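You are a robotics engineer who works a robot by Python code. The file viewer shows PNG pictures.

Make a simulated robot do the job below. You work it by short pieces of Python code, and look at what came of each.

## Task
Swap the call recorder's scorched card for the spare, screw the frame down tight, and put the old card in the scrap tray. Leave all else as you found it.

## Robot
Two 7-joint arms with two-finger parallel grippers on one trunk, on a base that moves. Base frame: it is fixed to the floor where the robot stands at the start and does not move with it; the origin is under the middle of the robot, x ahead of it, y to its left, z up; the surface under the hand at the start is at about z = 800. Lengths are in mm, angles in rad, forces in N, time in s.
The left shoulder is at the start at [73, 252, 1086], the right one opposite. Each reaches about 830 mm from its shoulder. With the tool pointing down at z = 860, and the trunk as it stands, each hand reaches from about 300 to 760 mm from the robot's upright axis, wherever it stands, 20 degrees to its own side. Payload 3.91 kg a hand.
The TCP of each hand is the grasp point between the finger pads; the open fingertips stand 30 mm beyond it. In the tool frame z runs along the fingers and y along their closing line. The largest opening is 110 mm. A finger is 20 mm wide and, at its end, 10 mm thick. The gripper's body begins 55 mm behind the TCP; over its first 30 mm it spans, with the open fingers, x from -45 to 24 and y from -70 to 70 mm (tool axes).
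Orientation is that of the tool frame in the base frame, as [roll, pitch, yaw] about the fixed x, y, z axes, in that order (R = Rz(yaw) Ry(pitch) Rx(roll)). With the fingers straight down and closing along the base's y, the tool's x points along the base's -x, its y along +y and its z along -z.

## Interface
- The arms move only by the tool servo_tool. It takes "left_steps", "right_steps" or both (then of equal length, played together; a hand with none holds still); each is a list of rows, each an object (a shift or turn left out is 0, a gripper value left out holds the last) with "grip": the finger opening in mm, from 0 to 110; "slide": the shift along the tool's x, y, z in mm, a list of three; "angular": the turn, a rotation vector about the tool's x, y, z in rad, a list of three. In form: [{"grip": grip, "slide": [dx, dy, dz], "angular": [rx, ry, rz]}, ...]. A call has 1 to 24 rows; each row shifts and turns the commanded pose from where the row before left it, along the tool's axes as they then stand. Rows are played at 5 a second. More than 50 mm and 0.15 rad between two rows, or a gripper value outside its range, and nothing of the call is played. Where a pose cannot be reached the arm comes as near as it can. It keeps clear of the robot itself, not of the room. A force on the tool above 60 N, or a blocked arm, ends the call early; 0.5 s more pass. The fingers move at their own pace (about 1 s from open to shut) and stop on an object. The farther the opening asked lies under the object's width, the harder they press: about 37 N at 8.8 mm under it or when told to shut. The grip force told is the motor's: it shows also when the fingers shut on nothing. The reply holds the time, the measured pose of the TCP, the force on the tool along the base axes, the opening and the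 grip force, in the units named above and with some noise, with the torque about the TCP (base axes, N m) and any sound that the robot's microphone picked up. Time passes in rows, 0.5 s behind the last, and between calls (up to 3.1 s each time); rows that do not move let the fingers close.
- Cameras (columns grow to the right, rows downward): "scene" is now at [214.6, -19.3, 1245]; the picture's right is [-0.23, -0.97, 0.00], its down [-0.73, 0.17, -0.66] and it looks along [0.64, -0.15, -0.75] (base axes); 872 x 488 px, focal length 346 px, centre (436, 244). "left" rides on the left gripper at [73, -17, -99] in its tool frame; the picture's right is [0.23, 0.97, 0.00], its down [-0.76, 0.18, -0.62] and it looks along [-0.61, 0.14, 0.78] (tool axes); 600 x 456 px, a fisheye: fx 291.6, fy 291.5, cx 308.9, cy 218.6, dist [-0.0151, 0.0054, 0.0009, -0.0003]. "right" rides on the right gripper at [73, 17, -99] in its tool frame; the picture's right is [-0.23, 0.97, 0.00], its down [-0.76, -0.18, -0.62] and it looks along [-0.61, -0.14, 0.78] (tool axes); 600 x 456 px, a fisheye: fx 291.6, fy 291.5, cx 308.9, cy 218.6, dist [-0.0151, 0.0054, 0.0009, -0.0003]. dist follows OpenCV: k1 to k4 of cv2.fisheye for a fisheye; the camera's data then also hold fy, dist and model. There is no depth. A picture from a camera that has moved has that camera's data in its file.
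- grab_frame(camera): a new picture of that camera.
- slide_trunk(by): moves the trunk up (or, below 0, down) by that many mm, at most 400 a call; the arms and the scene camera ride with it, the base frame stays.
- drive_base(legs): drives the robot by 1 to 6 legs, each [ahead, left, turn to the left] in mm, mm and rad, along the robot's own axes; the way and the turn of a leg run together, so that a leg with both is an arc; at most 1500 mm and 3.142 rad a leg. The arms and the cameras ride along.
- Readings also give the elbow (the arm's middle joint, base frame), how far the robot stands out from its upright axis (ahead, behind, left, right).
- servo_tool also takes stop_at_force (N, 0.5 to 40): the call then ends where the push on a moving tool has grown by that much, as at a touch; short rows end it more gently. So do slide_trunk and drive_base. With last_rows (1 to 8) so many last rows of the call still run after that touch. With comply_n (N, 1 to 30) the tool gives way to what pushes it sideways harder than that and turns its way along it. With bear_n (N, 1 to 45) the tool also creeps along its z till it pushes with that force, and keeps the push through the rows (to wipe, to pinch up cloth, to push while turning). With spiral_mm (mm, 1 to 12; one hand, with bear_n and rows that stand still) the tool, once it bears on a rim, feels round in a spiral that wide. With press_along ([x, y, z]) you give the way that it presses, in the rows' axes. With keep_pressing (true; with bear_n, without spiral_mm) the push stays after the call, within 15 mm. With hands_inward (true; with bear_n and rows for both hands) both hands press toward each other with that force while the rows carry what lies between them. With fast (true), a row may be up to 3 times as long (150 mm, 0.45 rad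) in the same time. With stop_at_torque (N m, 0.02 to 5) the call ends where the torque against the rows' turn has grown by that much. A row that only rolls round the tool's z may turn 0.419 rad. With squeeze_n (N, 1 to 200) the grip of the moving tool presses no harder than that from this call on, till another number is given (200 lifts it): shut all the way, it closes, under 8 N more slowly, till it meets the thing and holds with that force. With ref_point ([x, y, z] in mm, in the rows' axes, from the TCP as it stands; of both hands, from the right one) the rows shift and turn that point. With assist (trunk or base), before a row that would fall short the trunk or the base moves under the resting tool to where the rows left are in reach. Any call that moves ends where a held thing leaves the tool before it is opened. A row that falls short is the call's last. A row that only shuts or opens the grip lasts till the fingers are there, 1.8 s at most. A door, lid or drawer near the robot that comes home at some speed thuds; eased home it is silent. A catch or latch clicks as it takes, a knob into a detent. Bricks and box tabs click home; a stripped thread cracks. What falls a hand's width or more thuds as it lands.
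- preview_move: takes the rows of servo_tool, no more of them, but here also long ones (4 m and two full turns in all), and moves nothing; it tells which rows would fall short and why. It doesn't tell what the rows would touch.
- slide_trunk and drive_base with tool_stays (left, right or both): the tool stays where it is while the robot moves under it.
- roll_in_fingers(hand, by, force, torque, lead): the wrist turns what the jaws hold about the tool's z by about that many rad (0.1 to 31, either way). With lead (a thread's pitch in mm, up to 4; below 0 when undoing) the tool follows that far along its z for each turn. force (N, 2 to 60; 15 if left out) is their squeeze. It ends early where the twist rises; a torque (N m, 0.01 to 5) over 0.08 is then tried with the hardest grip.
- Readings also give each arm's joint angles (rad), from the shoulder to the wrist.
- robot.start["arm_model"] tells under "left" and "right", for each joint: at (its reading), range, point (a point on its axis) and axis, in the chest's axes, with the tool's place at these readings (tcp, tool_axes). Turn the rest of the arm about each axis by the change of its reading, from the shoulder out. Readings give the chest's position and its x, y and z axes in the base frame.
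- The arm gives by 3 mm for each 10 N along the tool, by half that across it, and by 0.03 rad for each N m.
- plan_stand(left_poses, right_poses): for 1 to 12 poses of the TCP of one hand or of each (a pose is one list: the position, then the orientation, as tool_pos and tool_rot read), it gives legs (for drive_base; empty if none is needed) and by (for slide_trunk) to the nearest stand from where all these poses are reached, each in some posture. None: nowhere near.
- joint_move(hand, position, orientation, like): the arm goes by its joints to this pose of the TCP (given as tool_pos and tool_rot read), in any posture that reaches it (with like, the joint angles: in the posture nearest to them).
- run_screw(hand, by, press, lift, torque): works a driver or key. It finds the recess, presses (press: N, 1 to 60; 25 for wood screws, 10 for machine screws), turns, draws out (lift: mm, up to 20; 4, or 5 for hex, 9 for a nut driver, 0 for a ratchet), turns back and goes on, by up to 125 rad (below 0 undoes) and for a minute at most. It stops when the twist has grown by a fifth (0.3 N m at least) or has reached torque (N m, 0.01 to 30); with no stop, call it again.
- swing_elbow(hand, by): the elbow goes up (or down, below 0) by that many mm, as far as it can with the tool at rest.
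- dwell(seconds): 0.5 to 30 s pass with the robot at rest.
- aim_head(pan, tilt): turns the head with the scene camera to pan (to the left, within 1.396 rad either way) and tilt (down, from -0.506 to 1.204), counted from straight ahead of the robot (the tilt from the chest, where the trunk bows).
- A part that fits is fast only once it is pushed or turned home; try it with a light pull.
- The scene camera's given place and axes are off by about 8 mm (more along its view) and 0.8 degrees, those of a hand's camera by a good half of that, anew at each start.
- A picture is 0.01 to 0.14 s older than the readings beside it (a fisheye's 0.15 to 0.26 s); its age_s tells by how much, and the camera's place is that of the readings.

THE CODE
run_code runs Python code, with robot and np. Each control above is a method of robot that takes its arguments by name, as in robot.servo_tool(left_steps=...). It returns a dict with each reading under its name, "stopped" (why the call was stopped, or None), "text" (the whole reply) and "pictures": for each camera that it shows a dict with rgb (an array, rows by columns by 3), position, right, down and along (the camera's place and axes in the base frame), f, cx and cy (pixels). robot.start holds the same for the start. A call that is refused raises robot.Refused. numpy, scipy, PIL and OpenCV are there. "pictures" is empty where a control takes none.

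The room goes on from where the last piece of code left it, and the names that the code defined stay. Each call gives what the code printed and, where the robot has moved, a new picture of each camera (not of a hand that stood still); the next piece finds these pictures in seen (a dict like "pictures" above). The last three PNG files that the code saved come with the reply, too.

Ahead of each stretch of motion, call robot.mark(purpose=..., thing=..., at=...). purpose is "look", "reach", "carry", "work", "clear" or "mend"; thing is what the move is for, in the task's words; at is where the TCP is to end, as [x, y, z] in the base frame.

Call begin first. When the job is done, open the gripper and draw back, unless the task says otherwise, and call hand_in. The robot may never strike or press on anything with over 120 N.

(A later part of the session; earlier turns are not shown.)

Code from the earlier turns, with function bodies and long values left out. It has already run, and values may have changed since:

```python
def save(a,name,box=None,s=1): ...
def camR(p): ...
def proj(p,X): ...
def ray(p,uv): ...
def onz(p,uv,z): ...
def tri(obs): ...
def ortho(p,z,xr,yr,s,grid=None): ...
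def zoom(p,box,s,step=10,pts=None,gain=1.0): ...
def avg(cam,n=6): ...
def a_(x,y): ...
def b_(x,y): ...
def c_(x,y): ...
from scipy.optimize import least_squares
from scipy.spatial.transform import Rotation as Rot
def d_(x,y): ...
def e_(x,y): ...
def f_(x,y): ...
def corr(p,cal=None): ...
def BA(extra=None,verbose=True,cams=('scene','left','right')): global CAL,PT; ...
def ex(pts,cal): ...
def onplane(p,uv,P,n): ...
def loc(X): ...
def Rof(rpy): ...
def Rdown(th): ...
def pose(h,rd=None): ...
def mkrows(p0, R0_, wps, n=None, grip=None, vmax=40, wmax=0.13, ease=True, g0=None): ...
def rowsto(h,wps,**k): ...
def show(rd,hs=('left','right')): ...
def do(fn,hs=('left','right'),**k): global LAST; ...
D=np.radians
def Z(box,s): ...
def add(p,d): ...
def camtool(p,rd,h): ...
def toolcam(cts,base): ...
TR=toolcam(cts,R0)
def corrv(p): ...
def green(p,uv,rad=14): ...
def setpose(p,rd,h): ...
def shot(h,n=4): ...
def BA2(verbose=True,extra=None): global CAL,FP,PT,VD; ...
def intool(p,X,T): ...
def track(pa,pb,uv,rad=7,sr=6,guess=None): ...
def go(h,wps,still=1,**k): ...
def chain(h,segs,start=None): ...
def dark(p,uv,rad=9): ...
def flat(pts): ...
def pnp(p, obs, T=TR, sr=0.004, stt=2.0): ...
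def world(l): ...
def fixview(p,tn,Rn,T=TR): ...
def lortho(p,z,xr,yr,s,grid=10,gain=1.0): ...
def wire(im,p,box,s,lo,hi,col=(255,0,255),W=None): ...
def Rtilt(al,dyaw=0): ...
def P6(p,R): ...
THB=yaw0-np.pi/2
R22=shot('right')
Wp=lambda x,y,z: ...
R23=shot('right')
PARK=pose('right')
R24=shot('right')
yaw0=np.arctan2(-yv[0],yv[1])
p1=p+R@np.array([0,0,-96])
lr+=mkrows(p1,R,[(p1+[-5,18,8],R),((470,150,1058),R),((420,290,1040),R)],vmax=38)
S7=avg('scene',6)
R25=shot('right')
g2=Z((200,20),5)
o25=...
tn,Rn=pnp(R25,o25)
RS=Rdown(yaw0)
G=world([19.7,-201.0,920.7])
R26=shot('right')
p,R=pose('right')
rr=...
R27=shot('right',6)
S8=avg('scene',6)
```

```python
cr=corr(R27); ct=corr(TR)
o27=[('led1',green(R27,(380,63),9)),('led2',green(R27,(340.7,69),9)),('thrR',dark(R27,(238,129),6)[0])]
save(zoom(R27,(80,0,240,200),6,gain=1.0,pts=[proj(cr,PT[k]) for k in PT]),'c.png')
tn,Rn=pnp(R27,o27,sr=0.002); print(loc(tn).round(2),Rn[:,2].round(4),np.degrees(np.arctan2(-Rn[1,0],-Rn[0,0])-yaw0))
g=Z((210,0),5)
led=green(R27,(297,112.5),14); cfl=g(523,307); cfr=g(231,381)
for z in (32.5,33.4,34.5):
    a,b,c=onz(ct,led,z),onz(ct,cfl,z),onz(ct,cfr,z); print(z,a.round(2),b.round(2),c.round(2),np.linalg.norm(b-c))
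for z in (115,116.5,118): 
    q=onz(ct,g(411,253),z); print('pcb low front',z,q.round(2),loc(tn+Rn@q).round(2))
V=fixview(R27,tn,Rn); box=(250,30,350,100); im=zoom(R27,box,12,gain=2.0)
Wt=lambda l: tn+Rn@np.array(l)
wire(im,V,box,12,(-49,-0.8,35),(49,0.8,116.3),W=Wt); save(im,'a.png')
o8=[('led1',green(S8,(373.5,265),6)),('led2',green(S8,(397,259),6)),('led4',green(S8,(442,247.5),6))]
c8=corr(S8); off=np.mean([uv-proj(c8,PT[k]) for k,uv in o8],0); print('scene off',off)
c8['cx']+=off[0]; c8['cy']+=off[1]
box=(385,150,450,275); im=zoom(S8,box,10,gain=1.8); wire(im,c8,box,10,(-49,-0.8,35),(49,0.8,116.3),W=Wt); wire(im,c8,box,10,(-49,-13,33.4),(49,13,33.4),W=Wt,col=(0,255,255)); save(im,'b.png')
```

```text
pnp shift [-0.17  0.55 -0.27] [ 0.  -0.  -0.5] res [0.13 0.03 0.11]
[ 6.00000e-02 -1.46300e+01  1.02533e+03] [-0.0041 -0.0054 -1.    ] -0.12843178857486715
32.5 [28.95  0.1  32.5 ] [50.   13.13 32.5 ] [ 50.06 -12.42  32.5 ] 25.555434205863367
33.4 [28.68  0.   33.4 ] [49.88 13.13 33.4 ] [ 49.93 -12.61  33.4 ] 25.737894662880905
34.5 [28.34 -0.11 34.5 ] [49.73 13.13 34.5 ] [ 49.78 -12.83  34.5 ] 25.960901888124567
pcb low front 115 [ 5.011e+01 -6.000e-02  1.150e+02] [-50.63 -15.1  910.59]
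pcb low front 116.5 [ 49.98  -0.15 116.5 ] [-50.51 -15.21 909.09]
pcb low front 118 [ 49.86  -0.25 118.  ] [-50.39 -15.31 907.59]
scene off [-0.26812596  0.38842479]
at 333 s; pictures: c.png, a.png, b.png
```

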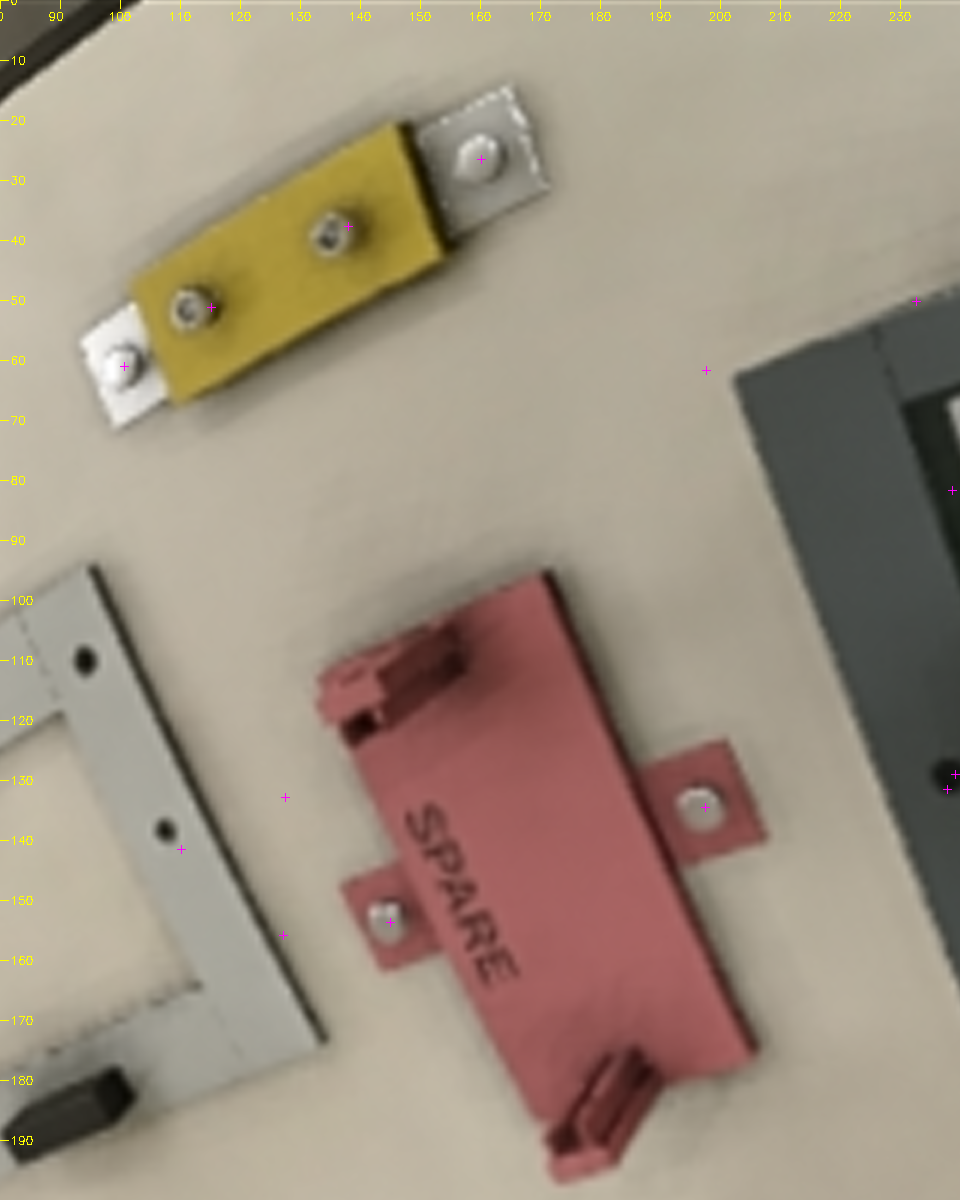

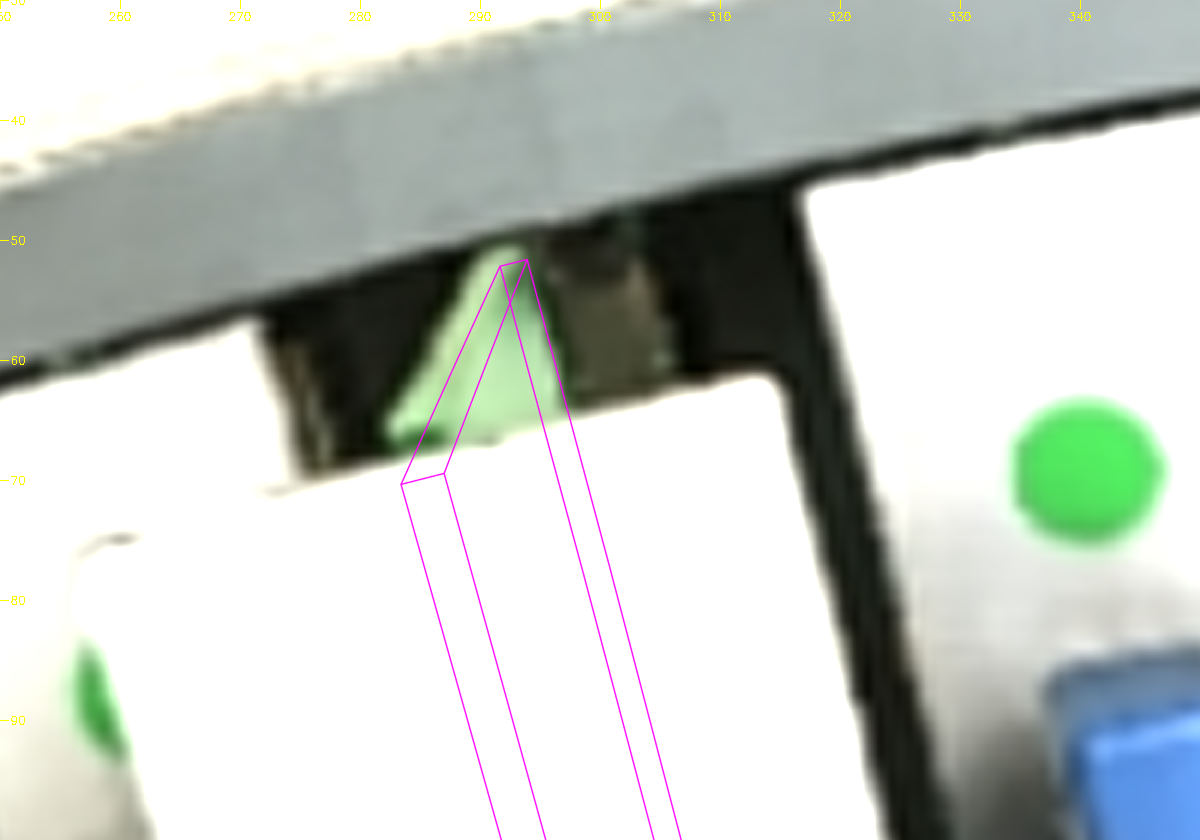

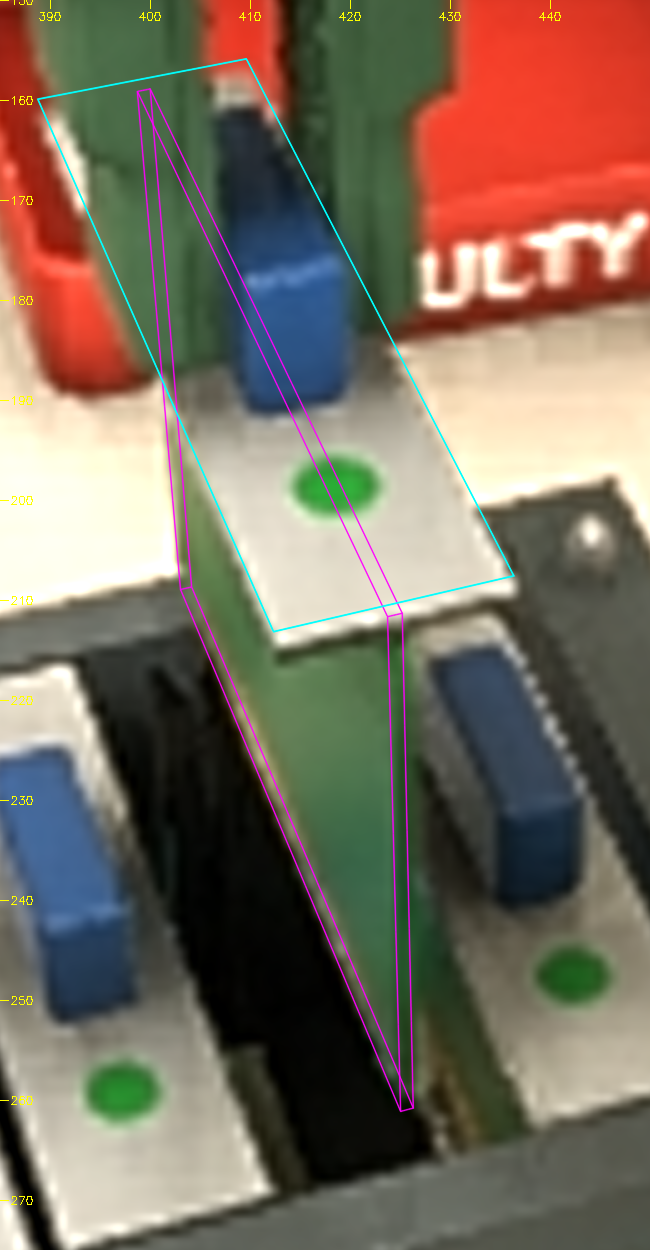

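```python
Rm=Rn@Rot.from_rotvec(0.7*Rot.from_matrix(Rn.T@RS).as_rotvec()).as_matrix()
segs=[([(world([1.0,-14.7,1020]),Rm)],dict(n=1))]+[([(world([1.0,-14.7,z]),Rm)],dict(n=1)) for z in (1015,1010,1006,1002,998,994,989,984,979,974,969,964,959,954,950,946,943,940,937,934)]
rr=chain('right',segs,start=(tn,Rn))
r=do(robot.servo_tool,hs=['right'],right_steps=rr,stop_at_force=6)
R28=shot('right')
```

```text
t 337.5 stopped: None
right [533.5 -38.8 934.7] th 10.2 z [ 0.001  0.002 -1.   ] F [-3.5, 0.4, 2.9] T [0.01, 0.3, 0.07] grip 10.9 36.9 q [2.215, 0.286, -1.604, 1.503, -1.466, 1.574, -2.105]
  > right joints allow a turn about the tool's z of: [5.585, -0.873]
at 338 s; pictures: scene, right
```

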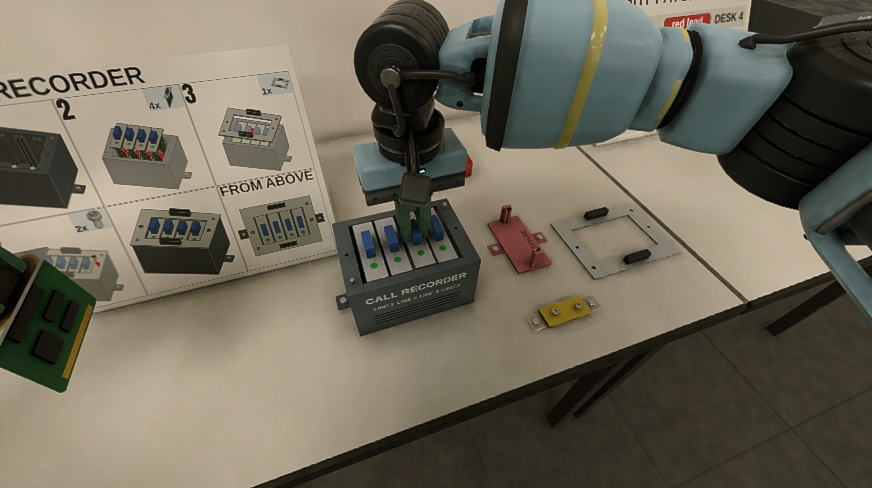

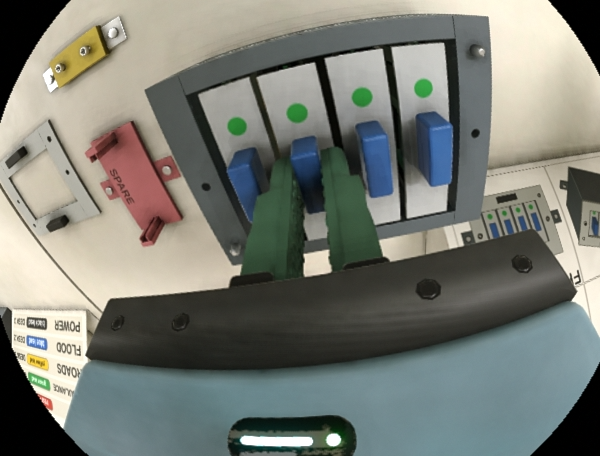

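```python
robot.mark(purpose="work",thing="spare card, pressed home",at=[float(v) for v in world([0,-15,932.5])])
rr=[{'slide':[0.8,0,1.0]}]+[{'slide':[0,0,1.0]}]*11
r=do(robot.servo_tool,hs=['right'],right_steps=rr,stop_at_force=25)
R29=shot('right')
o29=[('led1',green(R29,(423,88),13)),('led2',green(R29,(362,97),14)),('led4',green(R29,(237,127),13)),('thrR',dark(R29,(206,187),7)[0])]
tn,Rn=pnp(R29,o29); print(loc(tn).round(2))
led=green(R29,(297,112.5),14); print(led)
for z in (32.5,33.4,34.3): print(z,loc(tn+Rn@onz(corr(TR),led,z)).round(2))
save(zoom(R29,(170,10,500,260),4,gain=1.1),'a.png')
```

```text
t 340.1 stopped: None
right [532.1 -40.  933.3] th 10.2 z [ 0.003  0.002 -1.   ] F [-2.6, 1.3, 21.7] T [-0.17, 0.46, 0.02] grip 10.9 36.8 q [2.211, 0.286, -1.604, 1.501, -1.471, 1.573, -2.105]
  > right joints allow a turn about the tool's z of: [5.411, -0.873]
  > heard: snap
pnp shift [0.78 0.64 0.07] [ 1.4 -0.7 -1.4] res [0.08 0.03 0.16 0.17]
[ 5.0000e-01 -1.4730e+01  9.3337e+02]
[296.60034302 112.59674429]
32.5 [-28.37 -14.64 900.76]
33.4 [-28.09 -14.74 899.86]
34.3 [-27.81 -14.83 898.96]
at 340 s; pictures: scene, a.png
```

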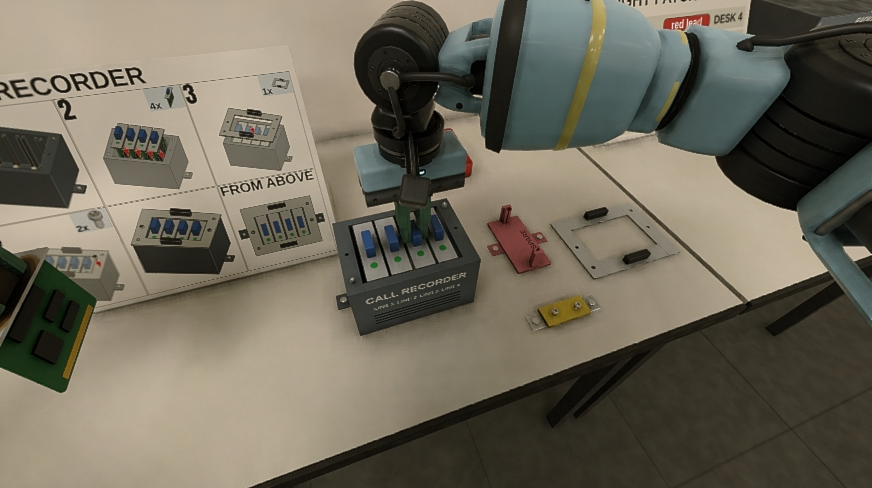

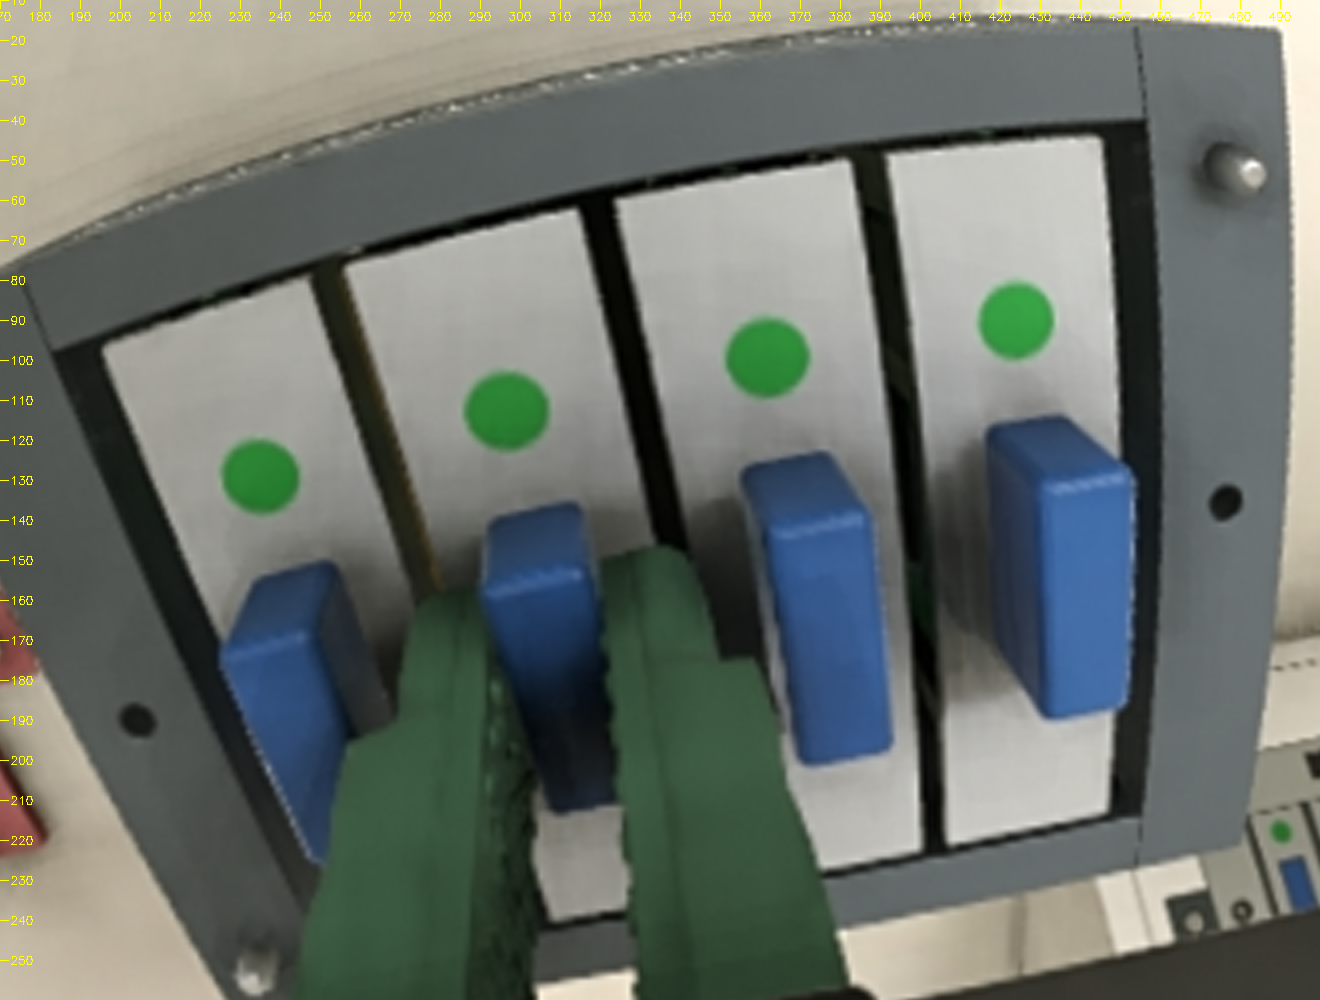

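```python
rr=[{'slide':[0.3,0,-4]},{'slide':[0.2,0,-4]},{'slide':[0,0,-2.5]},{'slide':[0,0,-1.5]},{},{},{}]
r=do(robot.servo_tool,hs=['right'],right_steps=rr)
R30=shot('right')
o30=[('led1',green(R30,(423,89),13)),('led2',green(R30,(362,98),14)),('led4',green(R30,(236,128),13)),('thrR',dark(R30,(205,189),7)[0])]
tn,Rn=pnp(R30,o30); print(loc(tn).round(2)); print(loc(tn+Rn@onz(corr(TR),green(R30,(297,112.5),14),34.3)).round(2))
```

```text
t 341.6 stopped: None
right [532.1 -40.1 933.3] th 10.2 z [ 0.003  0.002 -1.   ] F [0.2, 3.7, 0.8] T [-0.04, 0.24, 0.0] grip 10.9 36.7 q [2.22, 0.288, -1.62, 1.51, -1.461, 1.559, -2.101]
  > right joints allow a turn about the tool's z of: [5.411, -0.873]
pnp shift [0.78 0.72 0.06] [ 1.3 -0.7 -1.3] res [0.08 0.04 0.16 0.16]
[ 5.0000e-01 -1.4740e+01  9.3336e+02]
[-27.82 -14.84 898.96]
at 342 s; pictures: scene
```

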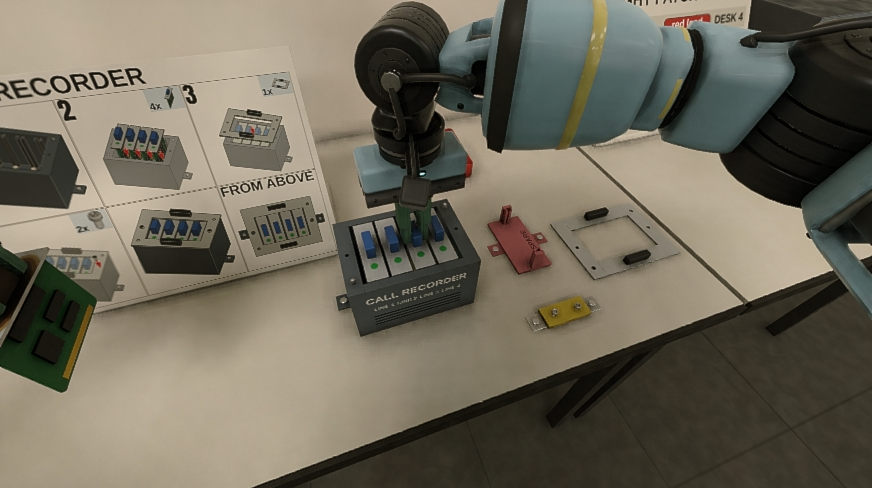

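```python
r=do(robot.servo_tool,hs=['right'],right_steps=[{'slide':[0,0.3,-1.0]},{'slide':[0,0,-0.8]},{},{},{}])
R30=shot('right')
o30=[('led1',green(R30,(423,89),13)),('led2',green(R30,(362,98),14)),('led4',green(R30,(236,128),13)),('thrR',dark(R30,(205,189),7)[0])]
tn,Rn=pnp(R30,o30); print(loc(tn).round(2)); print(loc(tn+Rn@onz(corr(TR),green(R30,(297,112.5),14),34.3)).round(2))
```

```text
t 342.7 stopped: None
right [532.1 -40.1 933.3] th 10.2 z [ 0.003  0.002 -1.   ] F [-0.3, 4.3, -3.1] T [0.02, 0.12, 0.04] grip 10.9 36.9 q [2.222, 0.288, -1.62, 1.511, -1.461, 1.559, -2.1]
  > right joints allow a turn about the tool's z of: [5.585, -0.873]
pnp shift [0.79 0.72 0.06] [ 1.3 -0.7 -1.3] res [0.07 0.04 0.16 0.16]
[ 5.1000e-01 -1.4740e+01  9.3336e+02]
[-27.81 -14.84 898.96]
at 343 s; pictures: scene
```

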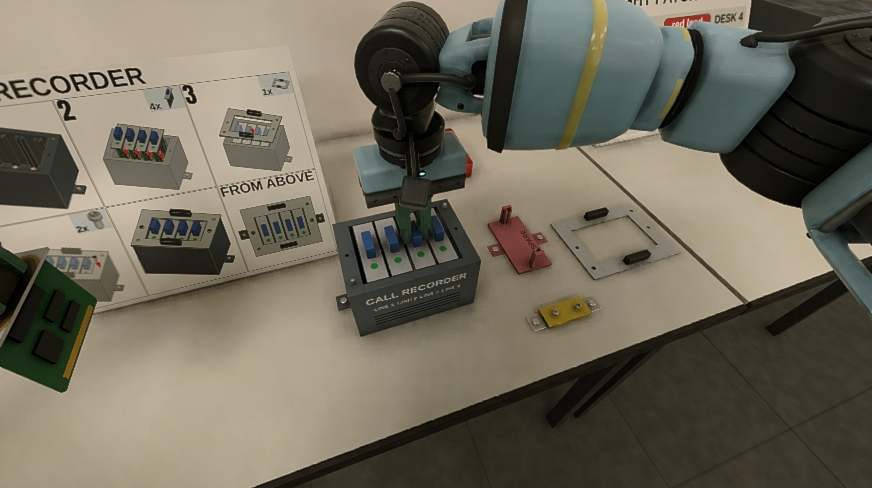

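```python
robot.mark(purpose="clear",thing="spare card in slot 3",at=[532,-40,970])
p,R=pose('right'); R=RS
rr=[{'grip':18}]+chain('right',[([(p+[0,0,9],R)],dict(n=1)),([(p+[0,0,28],R)],dict(n=1))],start=(p+[0,0,1],R))
PK,RK=PARK; RK=Rdown(THB)
rest=mkrows(p+[0,0,28],R,[(world([-8,-60,982]),Rdown(yaw0-0.2)),(world([-55,-270,965]),Rdown(THB+0.4)),(world([-72,-350,915]),Rdown(THB+0.08)),(PK+[0,0,32],RK)],vmax=38,wmax=0.145,ease=False,grip=28)
rest+=chain('right',[([(PK+[0,0,13],RK)],dict(n=1)),([(PK+[0,0,4],RK)],dict(n=1))],start=(PK+[0,0,32],RK))+[{},{}]
print(len(rr+rest),robot.preview_move(right_steps=rr+rest)['text'])
robot.mark(purpose="reach",thing="frame on the bench, by its front bar",at=[float(v) for v in PK])
r=do(robot.servo_tool,hs=['right'],right_steps=rr+rest)
R31=shot('right')
save(np.hstack([zoom(R23,(230,0,550,280),2.4),zoom(R31,(230,0,550,280),2.4)]),'a.png')
```

```text
19 every row is in reach
t 347.7 stopped: None
right [ 522.5 -396.   840.3] th -79.4 z [ 0.002  0.001 -1.   ] F [0.3, 0.3, 0.7] T [0.04, 0.02, -0.02] grip 27.8 0.1 q [2.107, 1.096, -1.74, 1.663, -1.585, 1.4, -1.185]
  > right joints allow a turn about the tool's z of: [4.189, -1.745]
at 348 s; pictures: scene, right, a.png
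```

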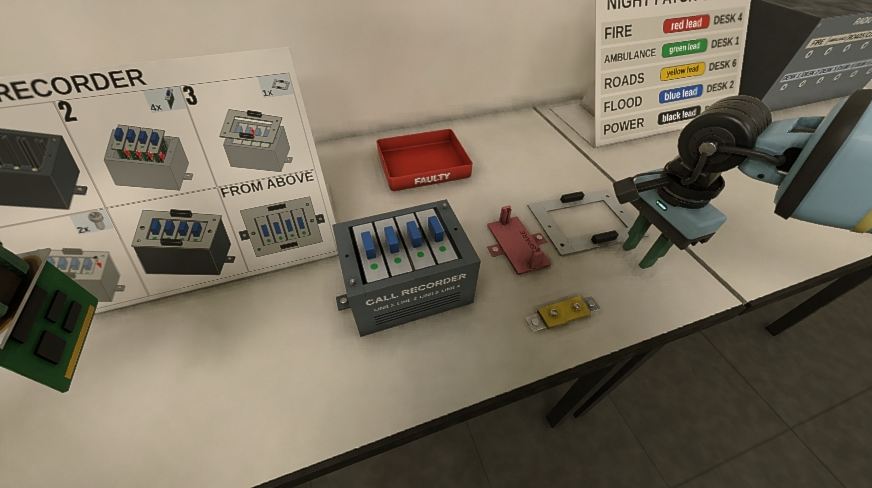

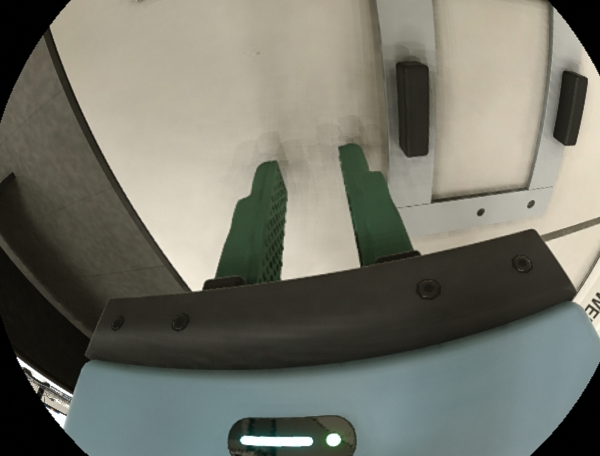

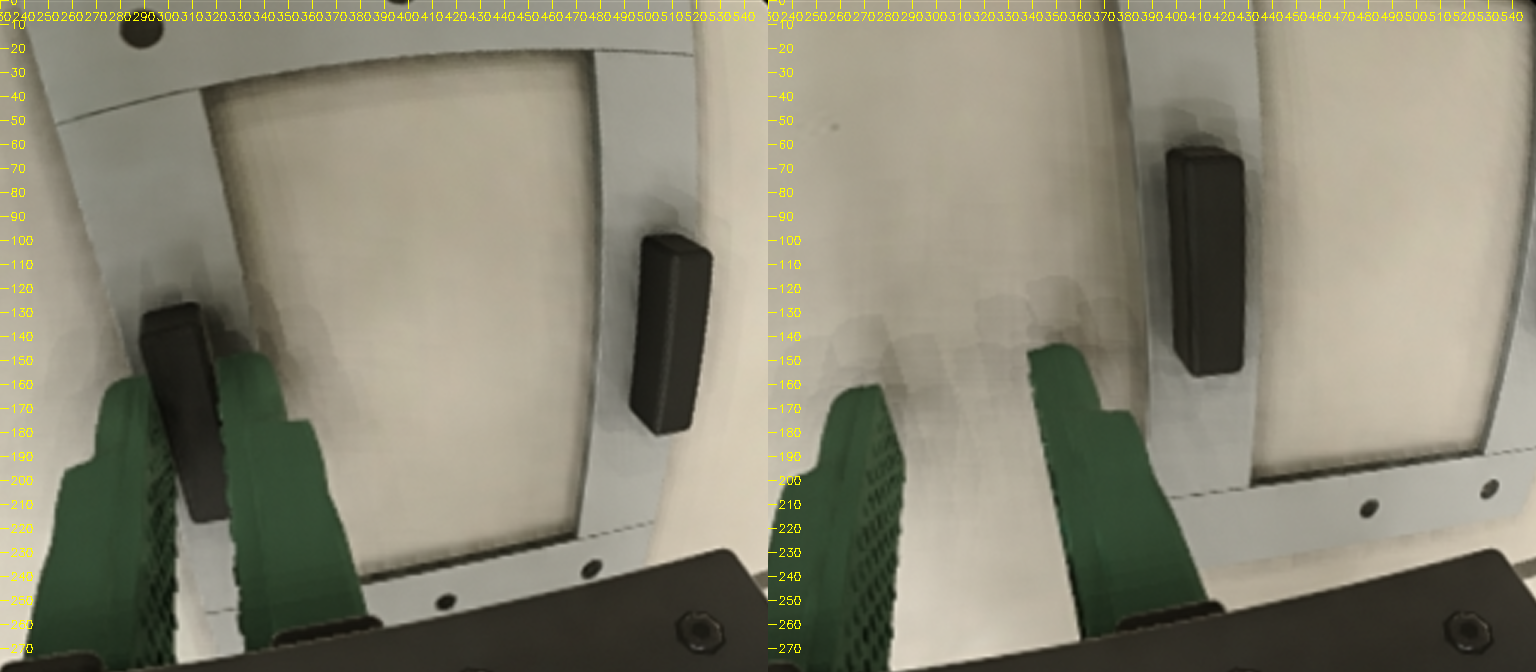

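```python
print(r['text'][-260:])
S9=avg('scene',6); S9['cam']='scene'
save(zoom(R31,(370,0,600,250),5,gain=1.2),'a.png')
save(np.vstack([zoom(S8,(480,175,700,340),5,gain=1.2),zoom(S9,(480,175,700,340),5,gain=1.2)]),'b.png')
```

```text
left (down, up): [-351.0, 164.0]
robot x, y, heading: [-2.4, -1.6, -0.001]
stands out: [582.0, 306.0, 600.0, 604.0]
chest position: [56.0, 0.7, 1098.0]
chest axes: [[0.8607, 0.0, -0.5091], [0.0, 1.0, 0.0], [0.5091, 0.0, 0.8607]]
head pan, tilt: [-0.15, 0.852]
at 348 s; pictures: a.png, b.png
```

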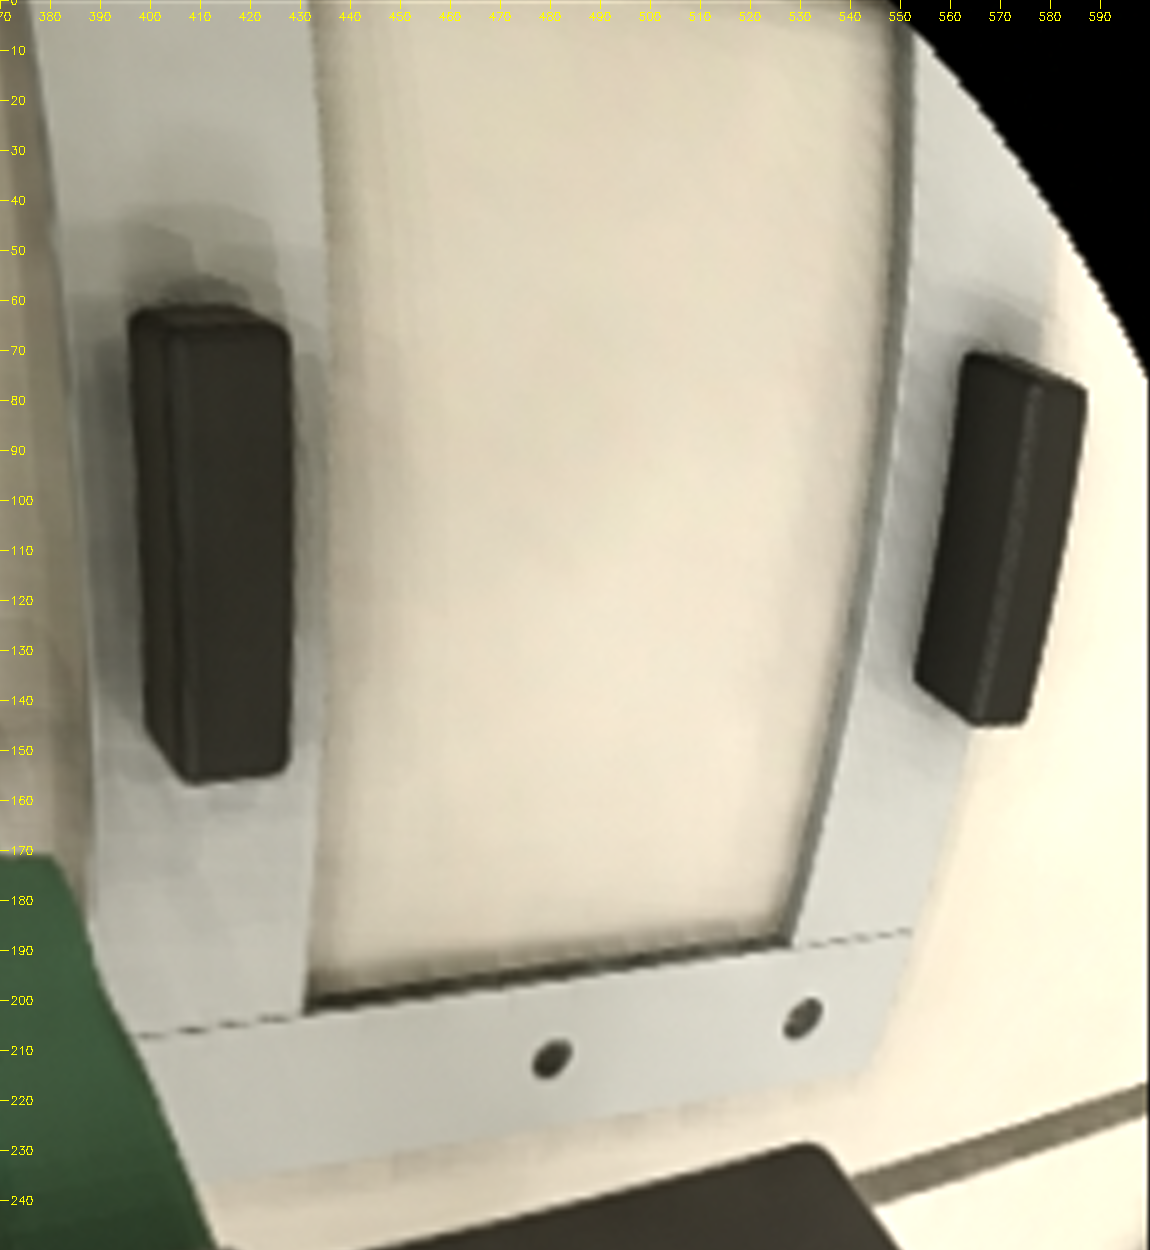

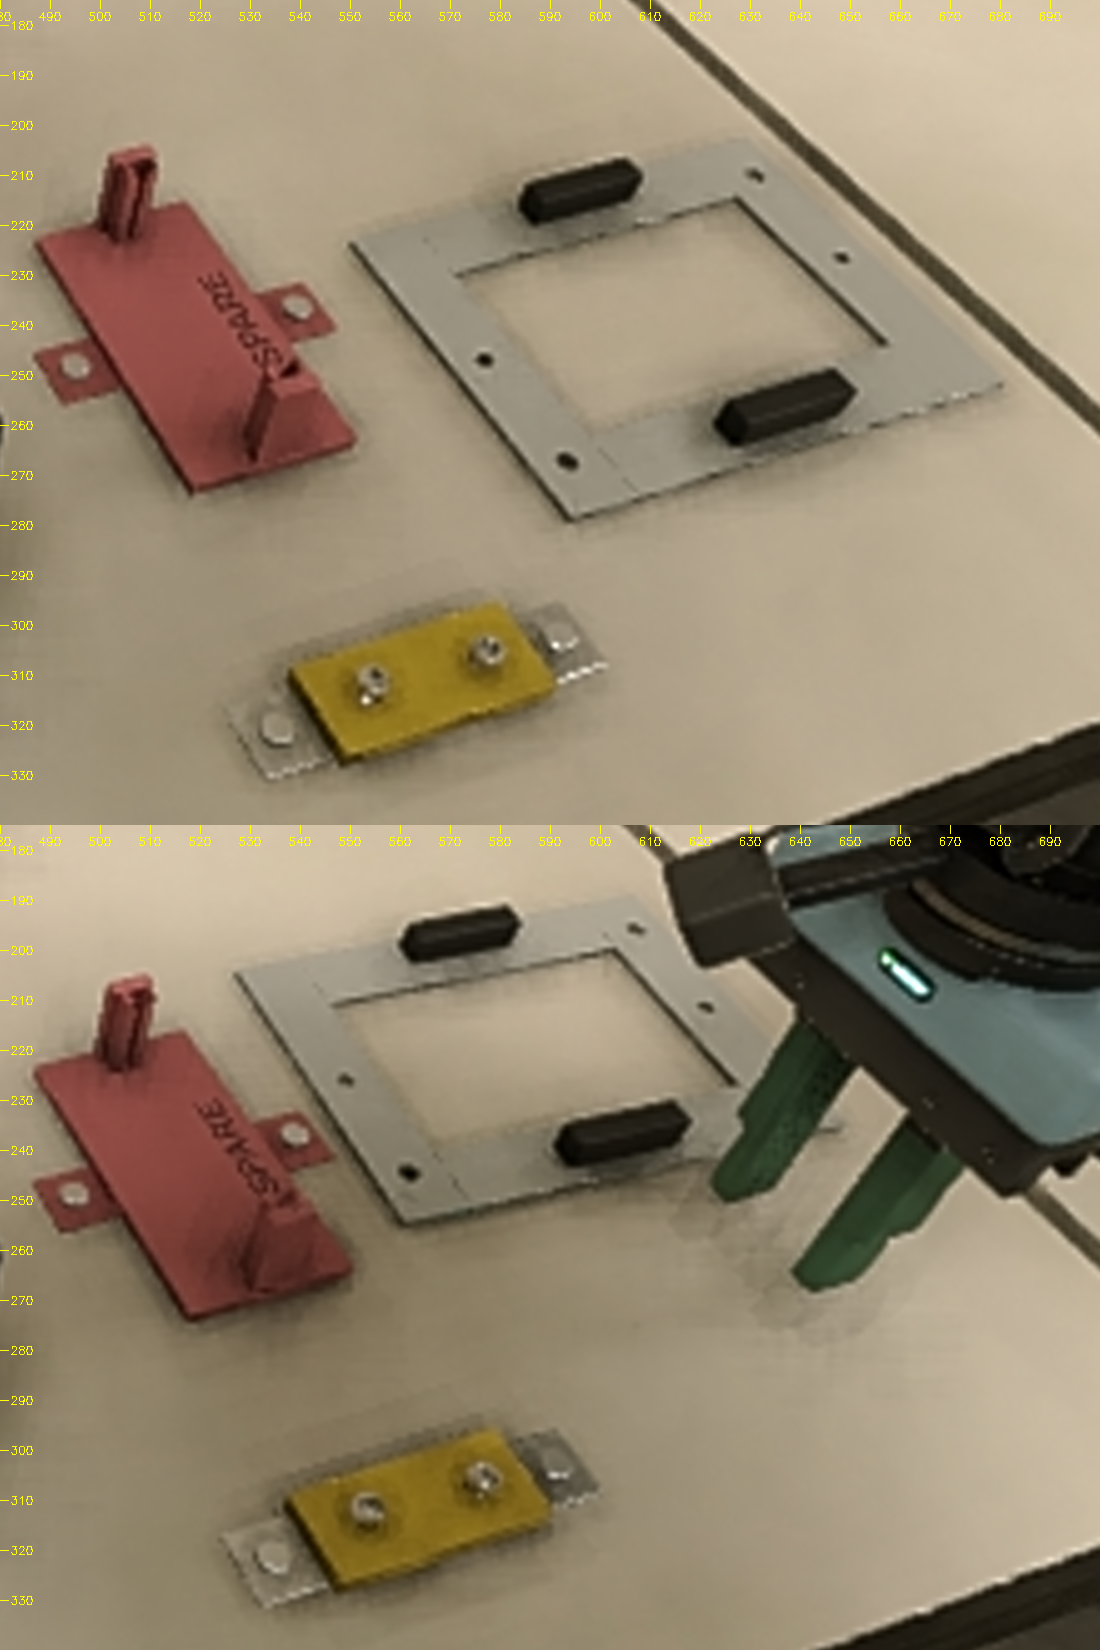

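```python
FM=dict(scrR=(0,-74,0),scrL=(0,74,0),pinR=(45,-74,0),pinL=(-45,74,0),winFR=(-38,-60.8,0),winBR=(38,-60.8,0),winFL=(-38,60.8,0),winBL=(38,60.8,0),seamBR=(63.7,-61,0),seamBL=(63.7,61,0),seamFL=(-63.7,61,0),seamFR=(-63.7,-61,0))
RF0=Rdown(-np.pi/2).T   # frame axes in the tool, at the nominal grip
def fitframe(obs,t0,sr=0.02,extra=None):
    ct=corr(TR); X=np.array([FM[k] if isinstance(k,str) else k for k,_ in obs],float); U=np.array([u for _,u in obs],float)
    def pr(x): return proj(ct,X@(Rot.from_rotvec(x[3:]).as_matrix()@RF0).T+x[:3])
    s=least_squares(lambda x:np.concatenate([((pr(x)-U)/0.35).ravel(),x[3:5]/sr]),np.concatenate([t0,np.zeros(3)]),loss='soft_l1')
    print('frame in tool',s.x[:3].round(2),np.degrees(s.x[3:]).round(2),'res',np.linalg.norm(pr(s.x)-U,axis=1).round(2))
    return s.x[:3],Rot.from_rotvec(s.x[3:]).as_matrix()@RF0
g=Z((370,0),5)
ob=[('scrR',g(552,1059)),('pinR',g(803,1018)),('winFR',g(304,1015)),('winBR',g(791,947)),('seamBR',g(911,931))]
tf,Rf=fitframe(ob,[20,105,37],sr=0.003)
t,R=pose('right'); fc=t+R@tf; Rw=R@Rf; print('frame centre',loc(fc).round(1),'yaw',np.degrees(np.arctan2(Rw[1,0],Rw[0,0])-yaw0))
c9=corr(S9); g9=Z((480,175-165),5)
pts=[onz(c9,g9(*uv),804.5) for uv in [(408,1172),(346,1079),(706,1007),(636,928)]]
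print([loc(q).round(1).tolist() for q in pts], 'yaw',np.degrees(np.arctan2(*(pts[0]-pts[3])[[1,0]])-np.arctan2(148,-90)-yaw0), loc((pts[1]+pts[2])/2))
box=(370,0,600,250); im=zoom(R31,box,5,gain=1.2); V=corr(TR); Wf=lambda l: tf+Rf@np.array(l)
for sx in (-1,1): wire(im,V,box,5,(sx*53.3-6,-22,0),(sx*53.3+6,22,12),W=Wf)
wire(im,V,box,5,(-38,-60.8,0),(38,60.8,0),W=Wf,col=(0,255,255)); save(im,'a.png')
save(zoom(R22,(230,0,550,280),4.5),'b.png')
```

```text
frame in tool [ 16.26 105.59  38.73] [-0.    0.    3.88] res [0.12 0.27 0.09 0.2  0.44]
frame centre [  31.9 -347.   801.9] yaw -3.656389561352149
[[-9.0, -267.8, 804.5], [35.9, -271.5, 804.5], [25.5, -417.9, 804.5], [70.9, -421.8, 804.5]] yaw -3.8653223635449576 [  30.72478512 -344.66730257  804.5       ]
at 348 s; pictures: a.png, b.png
```

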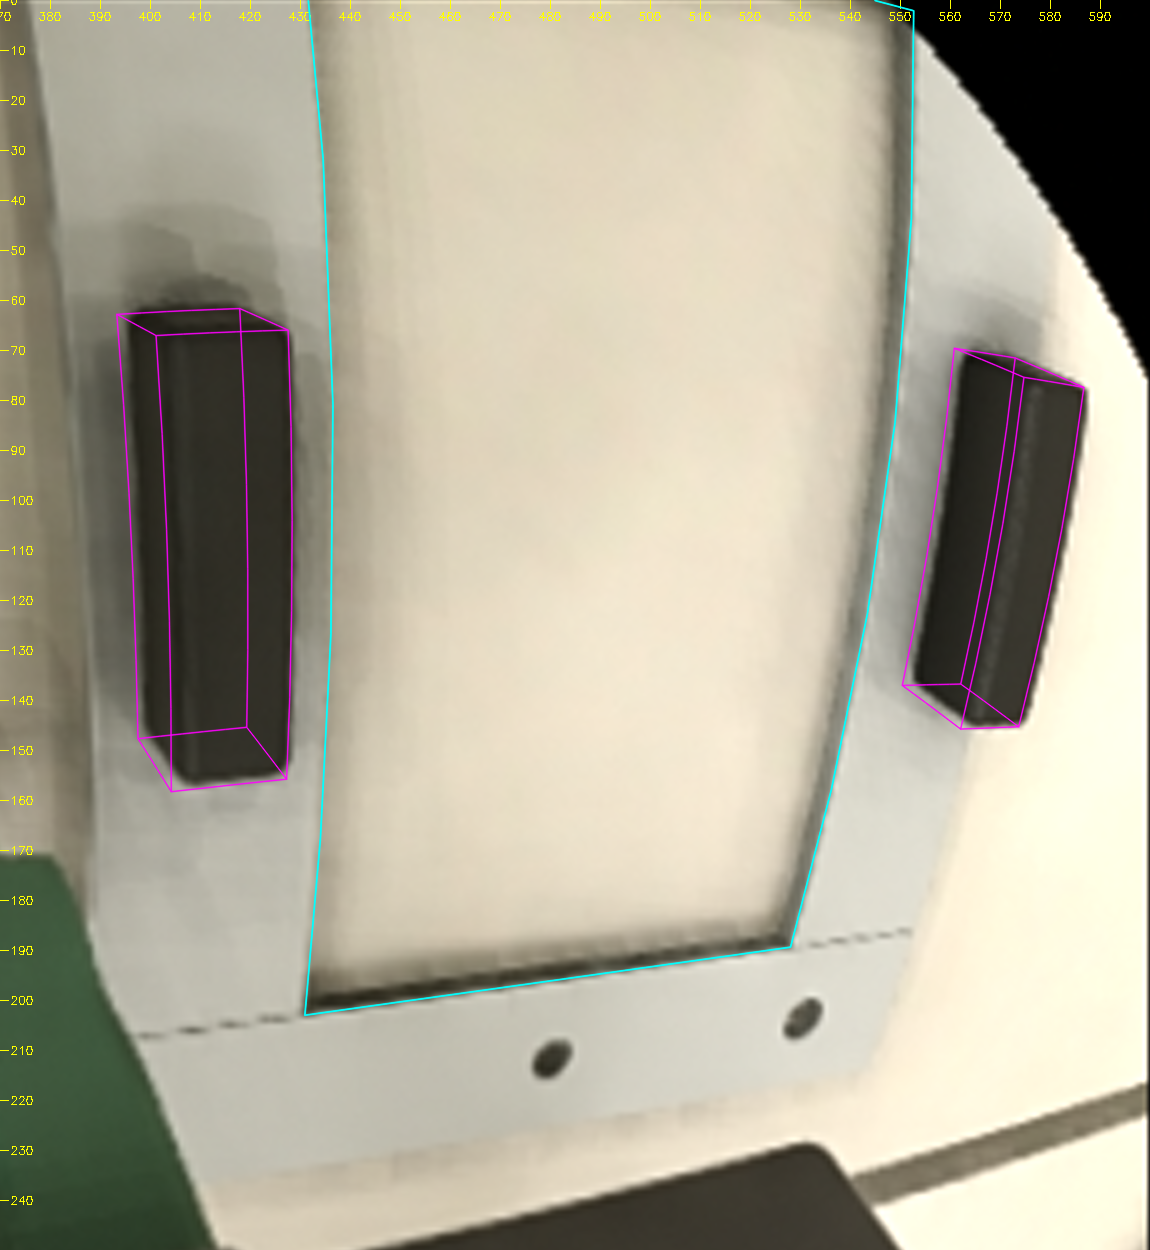

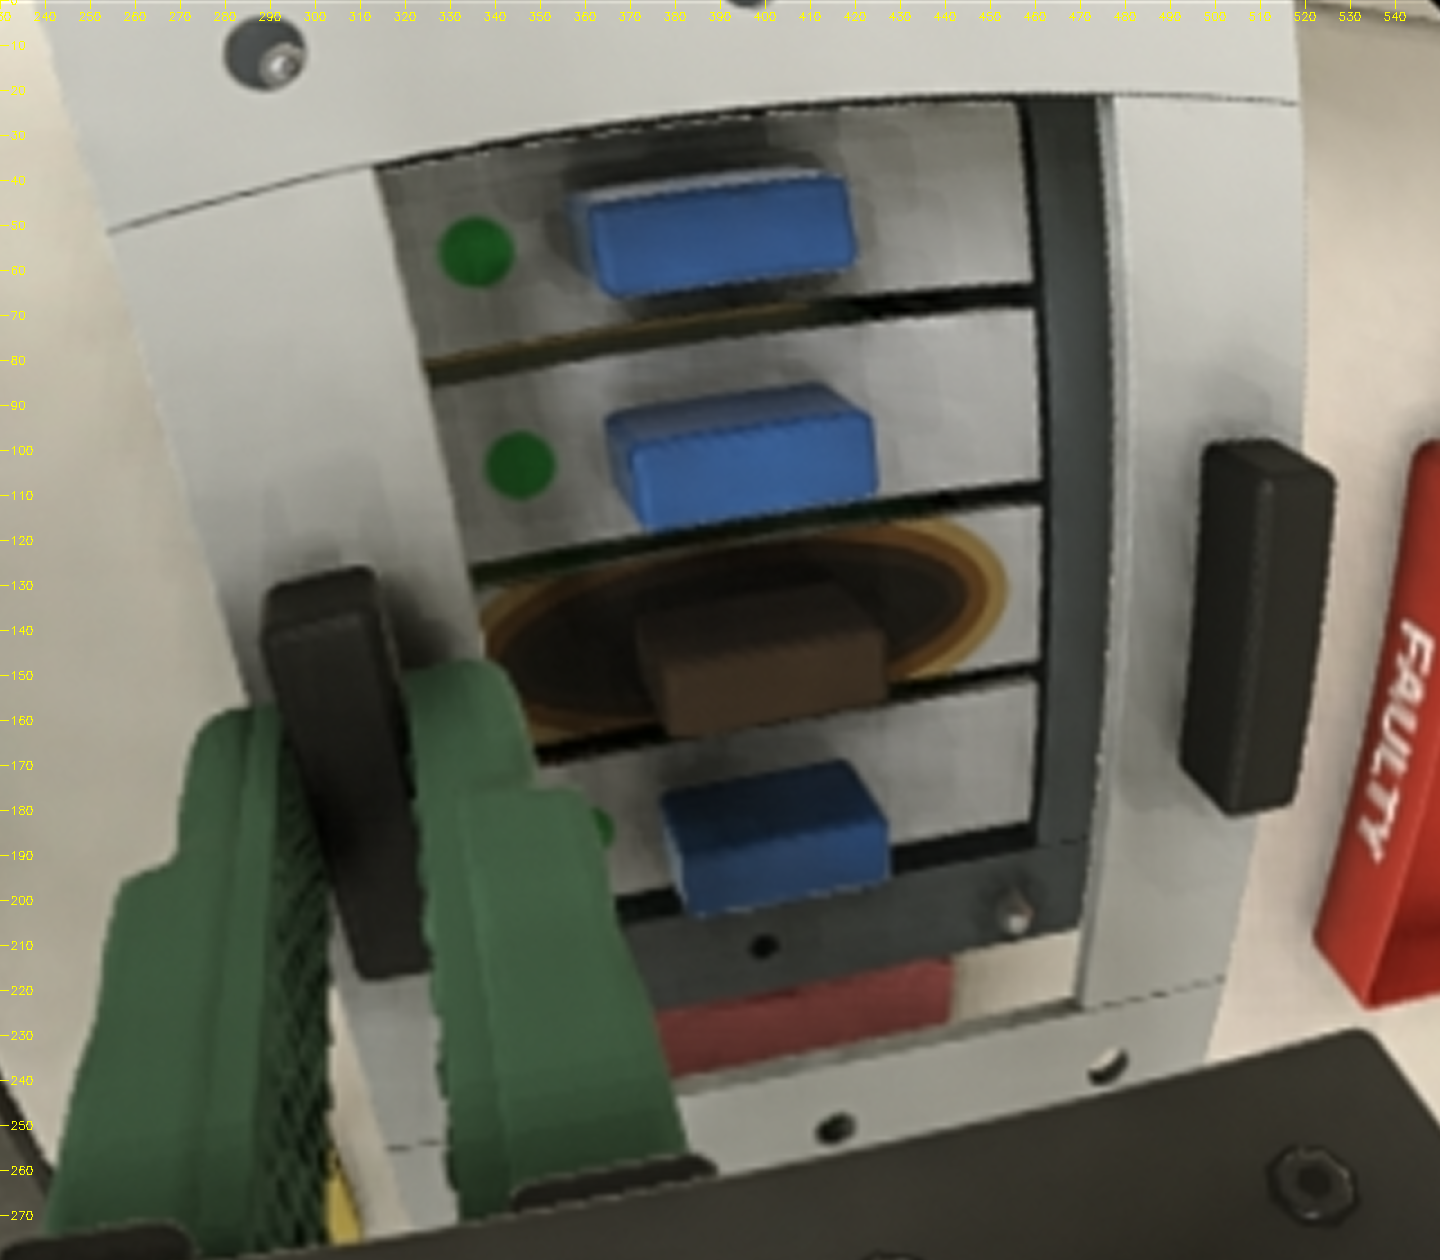

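```python
fy=D(-3.75); bc=np.array([31.2,-346])-53.0*np.array([np.cos(fy),np.sin(fy)]); B2=world([bc[0],bc[1],838.0]); RB2=Rdown(THB+fy); print(B2)
robot.mark(purpose="mend",thing="frame on the bench, by its front bar",at=[float(v) for v in B2])
p,R=pose('right'); dd=B2-p
rr=chain('right',[([(p+[0,0,9],R)],dict(n=1)),([(p+0.15*dd+[0,0,20],R)],dict(n=1)),([(p+0.55*dd+[0,0,25],Rdown(THB+fy/2))],dict(n=1)),([(p+0.92*dd+[0,0,24],RB2)],dict(n=1)),([(B2+[0,0,18],RB2)],dict(n=1)),([(B2+[0,0,8],RB2)],dict(n=1)),([(B2+[0,0,2],RB2)],dict(n=1)),([(B2,RB2)],dict(n=1))])+[{},{}]
r=do(robot.servo_tool,hs=['right'],right_steps=rr)
R32=shot('right')
g=Z((230,0),4.5)
obF=[('pinL',g(265,54)),('winFL',g(372,166)),('winBL',g(1112,94)),('seamBL',g(1299,103)),('seamFL',g(108,232)),('winBR',g(1083,1010)),('seamBR',g(1227,977)),('scrR',g(836,1128)),('pinR',g(1107,1066))]
tf0,Rf0=fitframe(obF,[0,53,33])
save(zoom(R32,(230,0,550,280),4.5),'b.png')
```

```text
[ 569.86144967 -365.83368314  838.        ]
t 349.8 stopped: None
right [ 570.8 -364.9  839.5] th -83.7 z [-0.002 -0.005 -1.   ] F [-0.3, 0.3, -0.9] T [0.0, -0.01, 0.0] grip 27.8 0.1 q [2.11, 0.92, -1.751, 1.478, -1.553, 1.398, -1.124]
  > right joints allow a turn about the tool's z of: [4.014, -1.745]
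frame in tool [-0.33 52.83 33.84] [-0.23 -0.41  0.18] res [0.05 0.42 0.24 0.2  0.31 0.36 0.35 0.25 0.62]
at 350 s; pictures: scene, right, b.png
```

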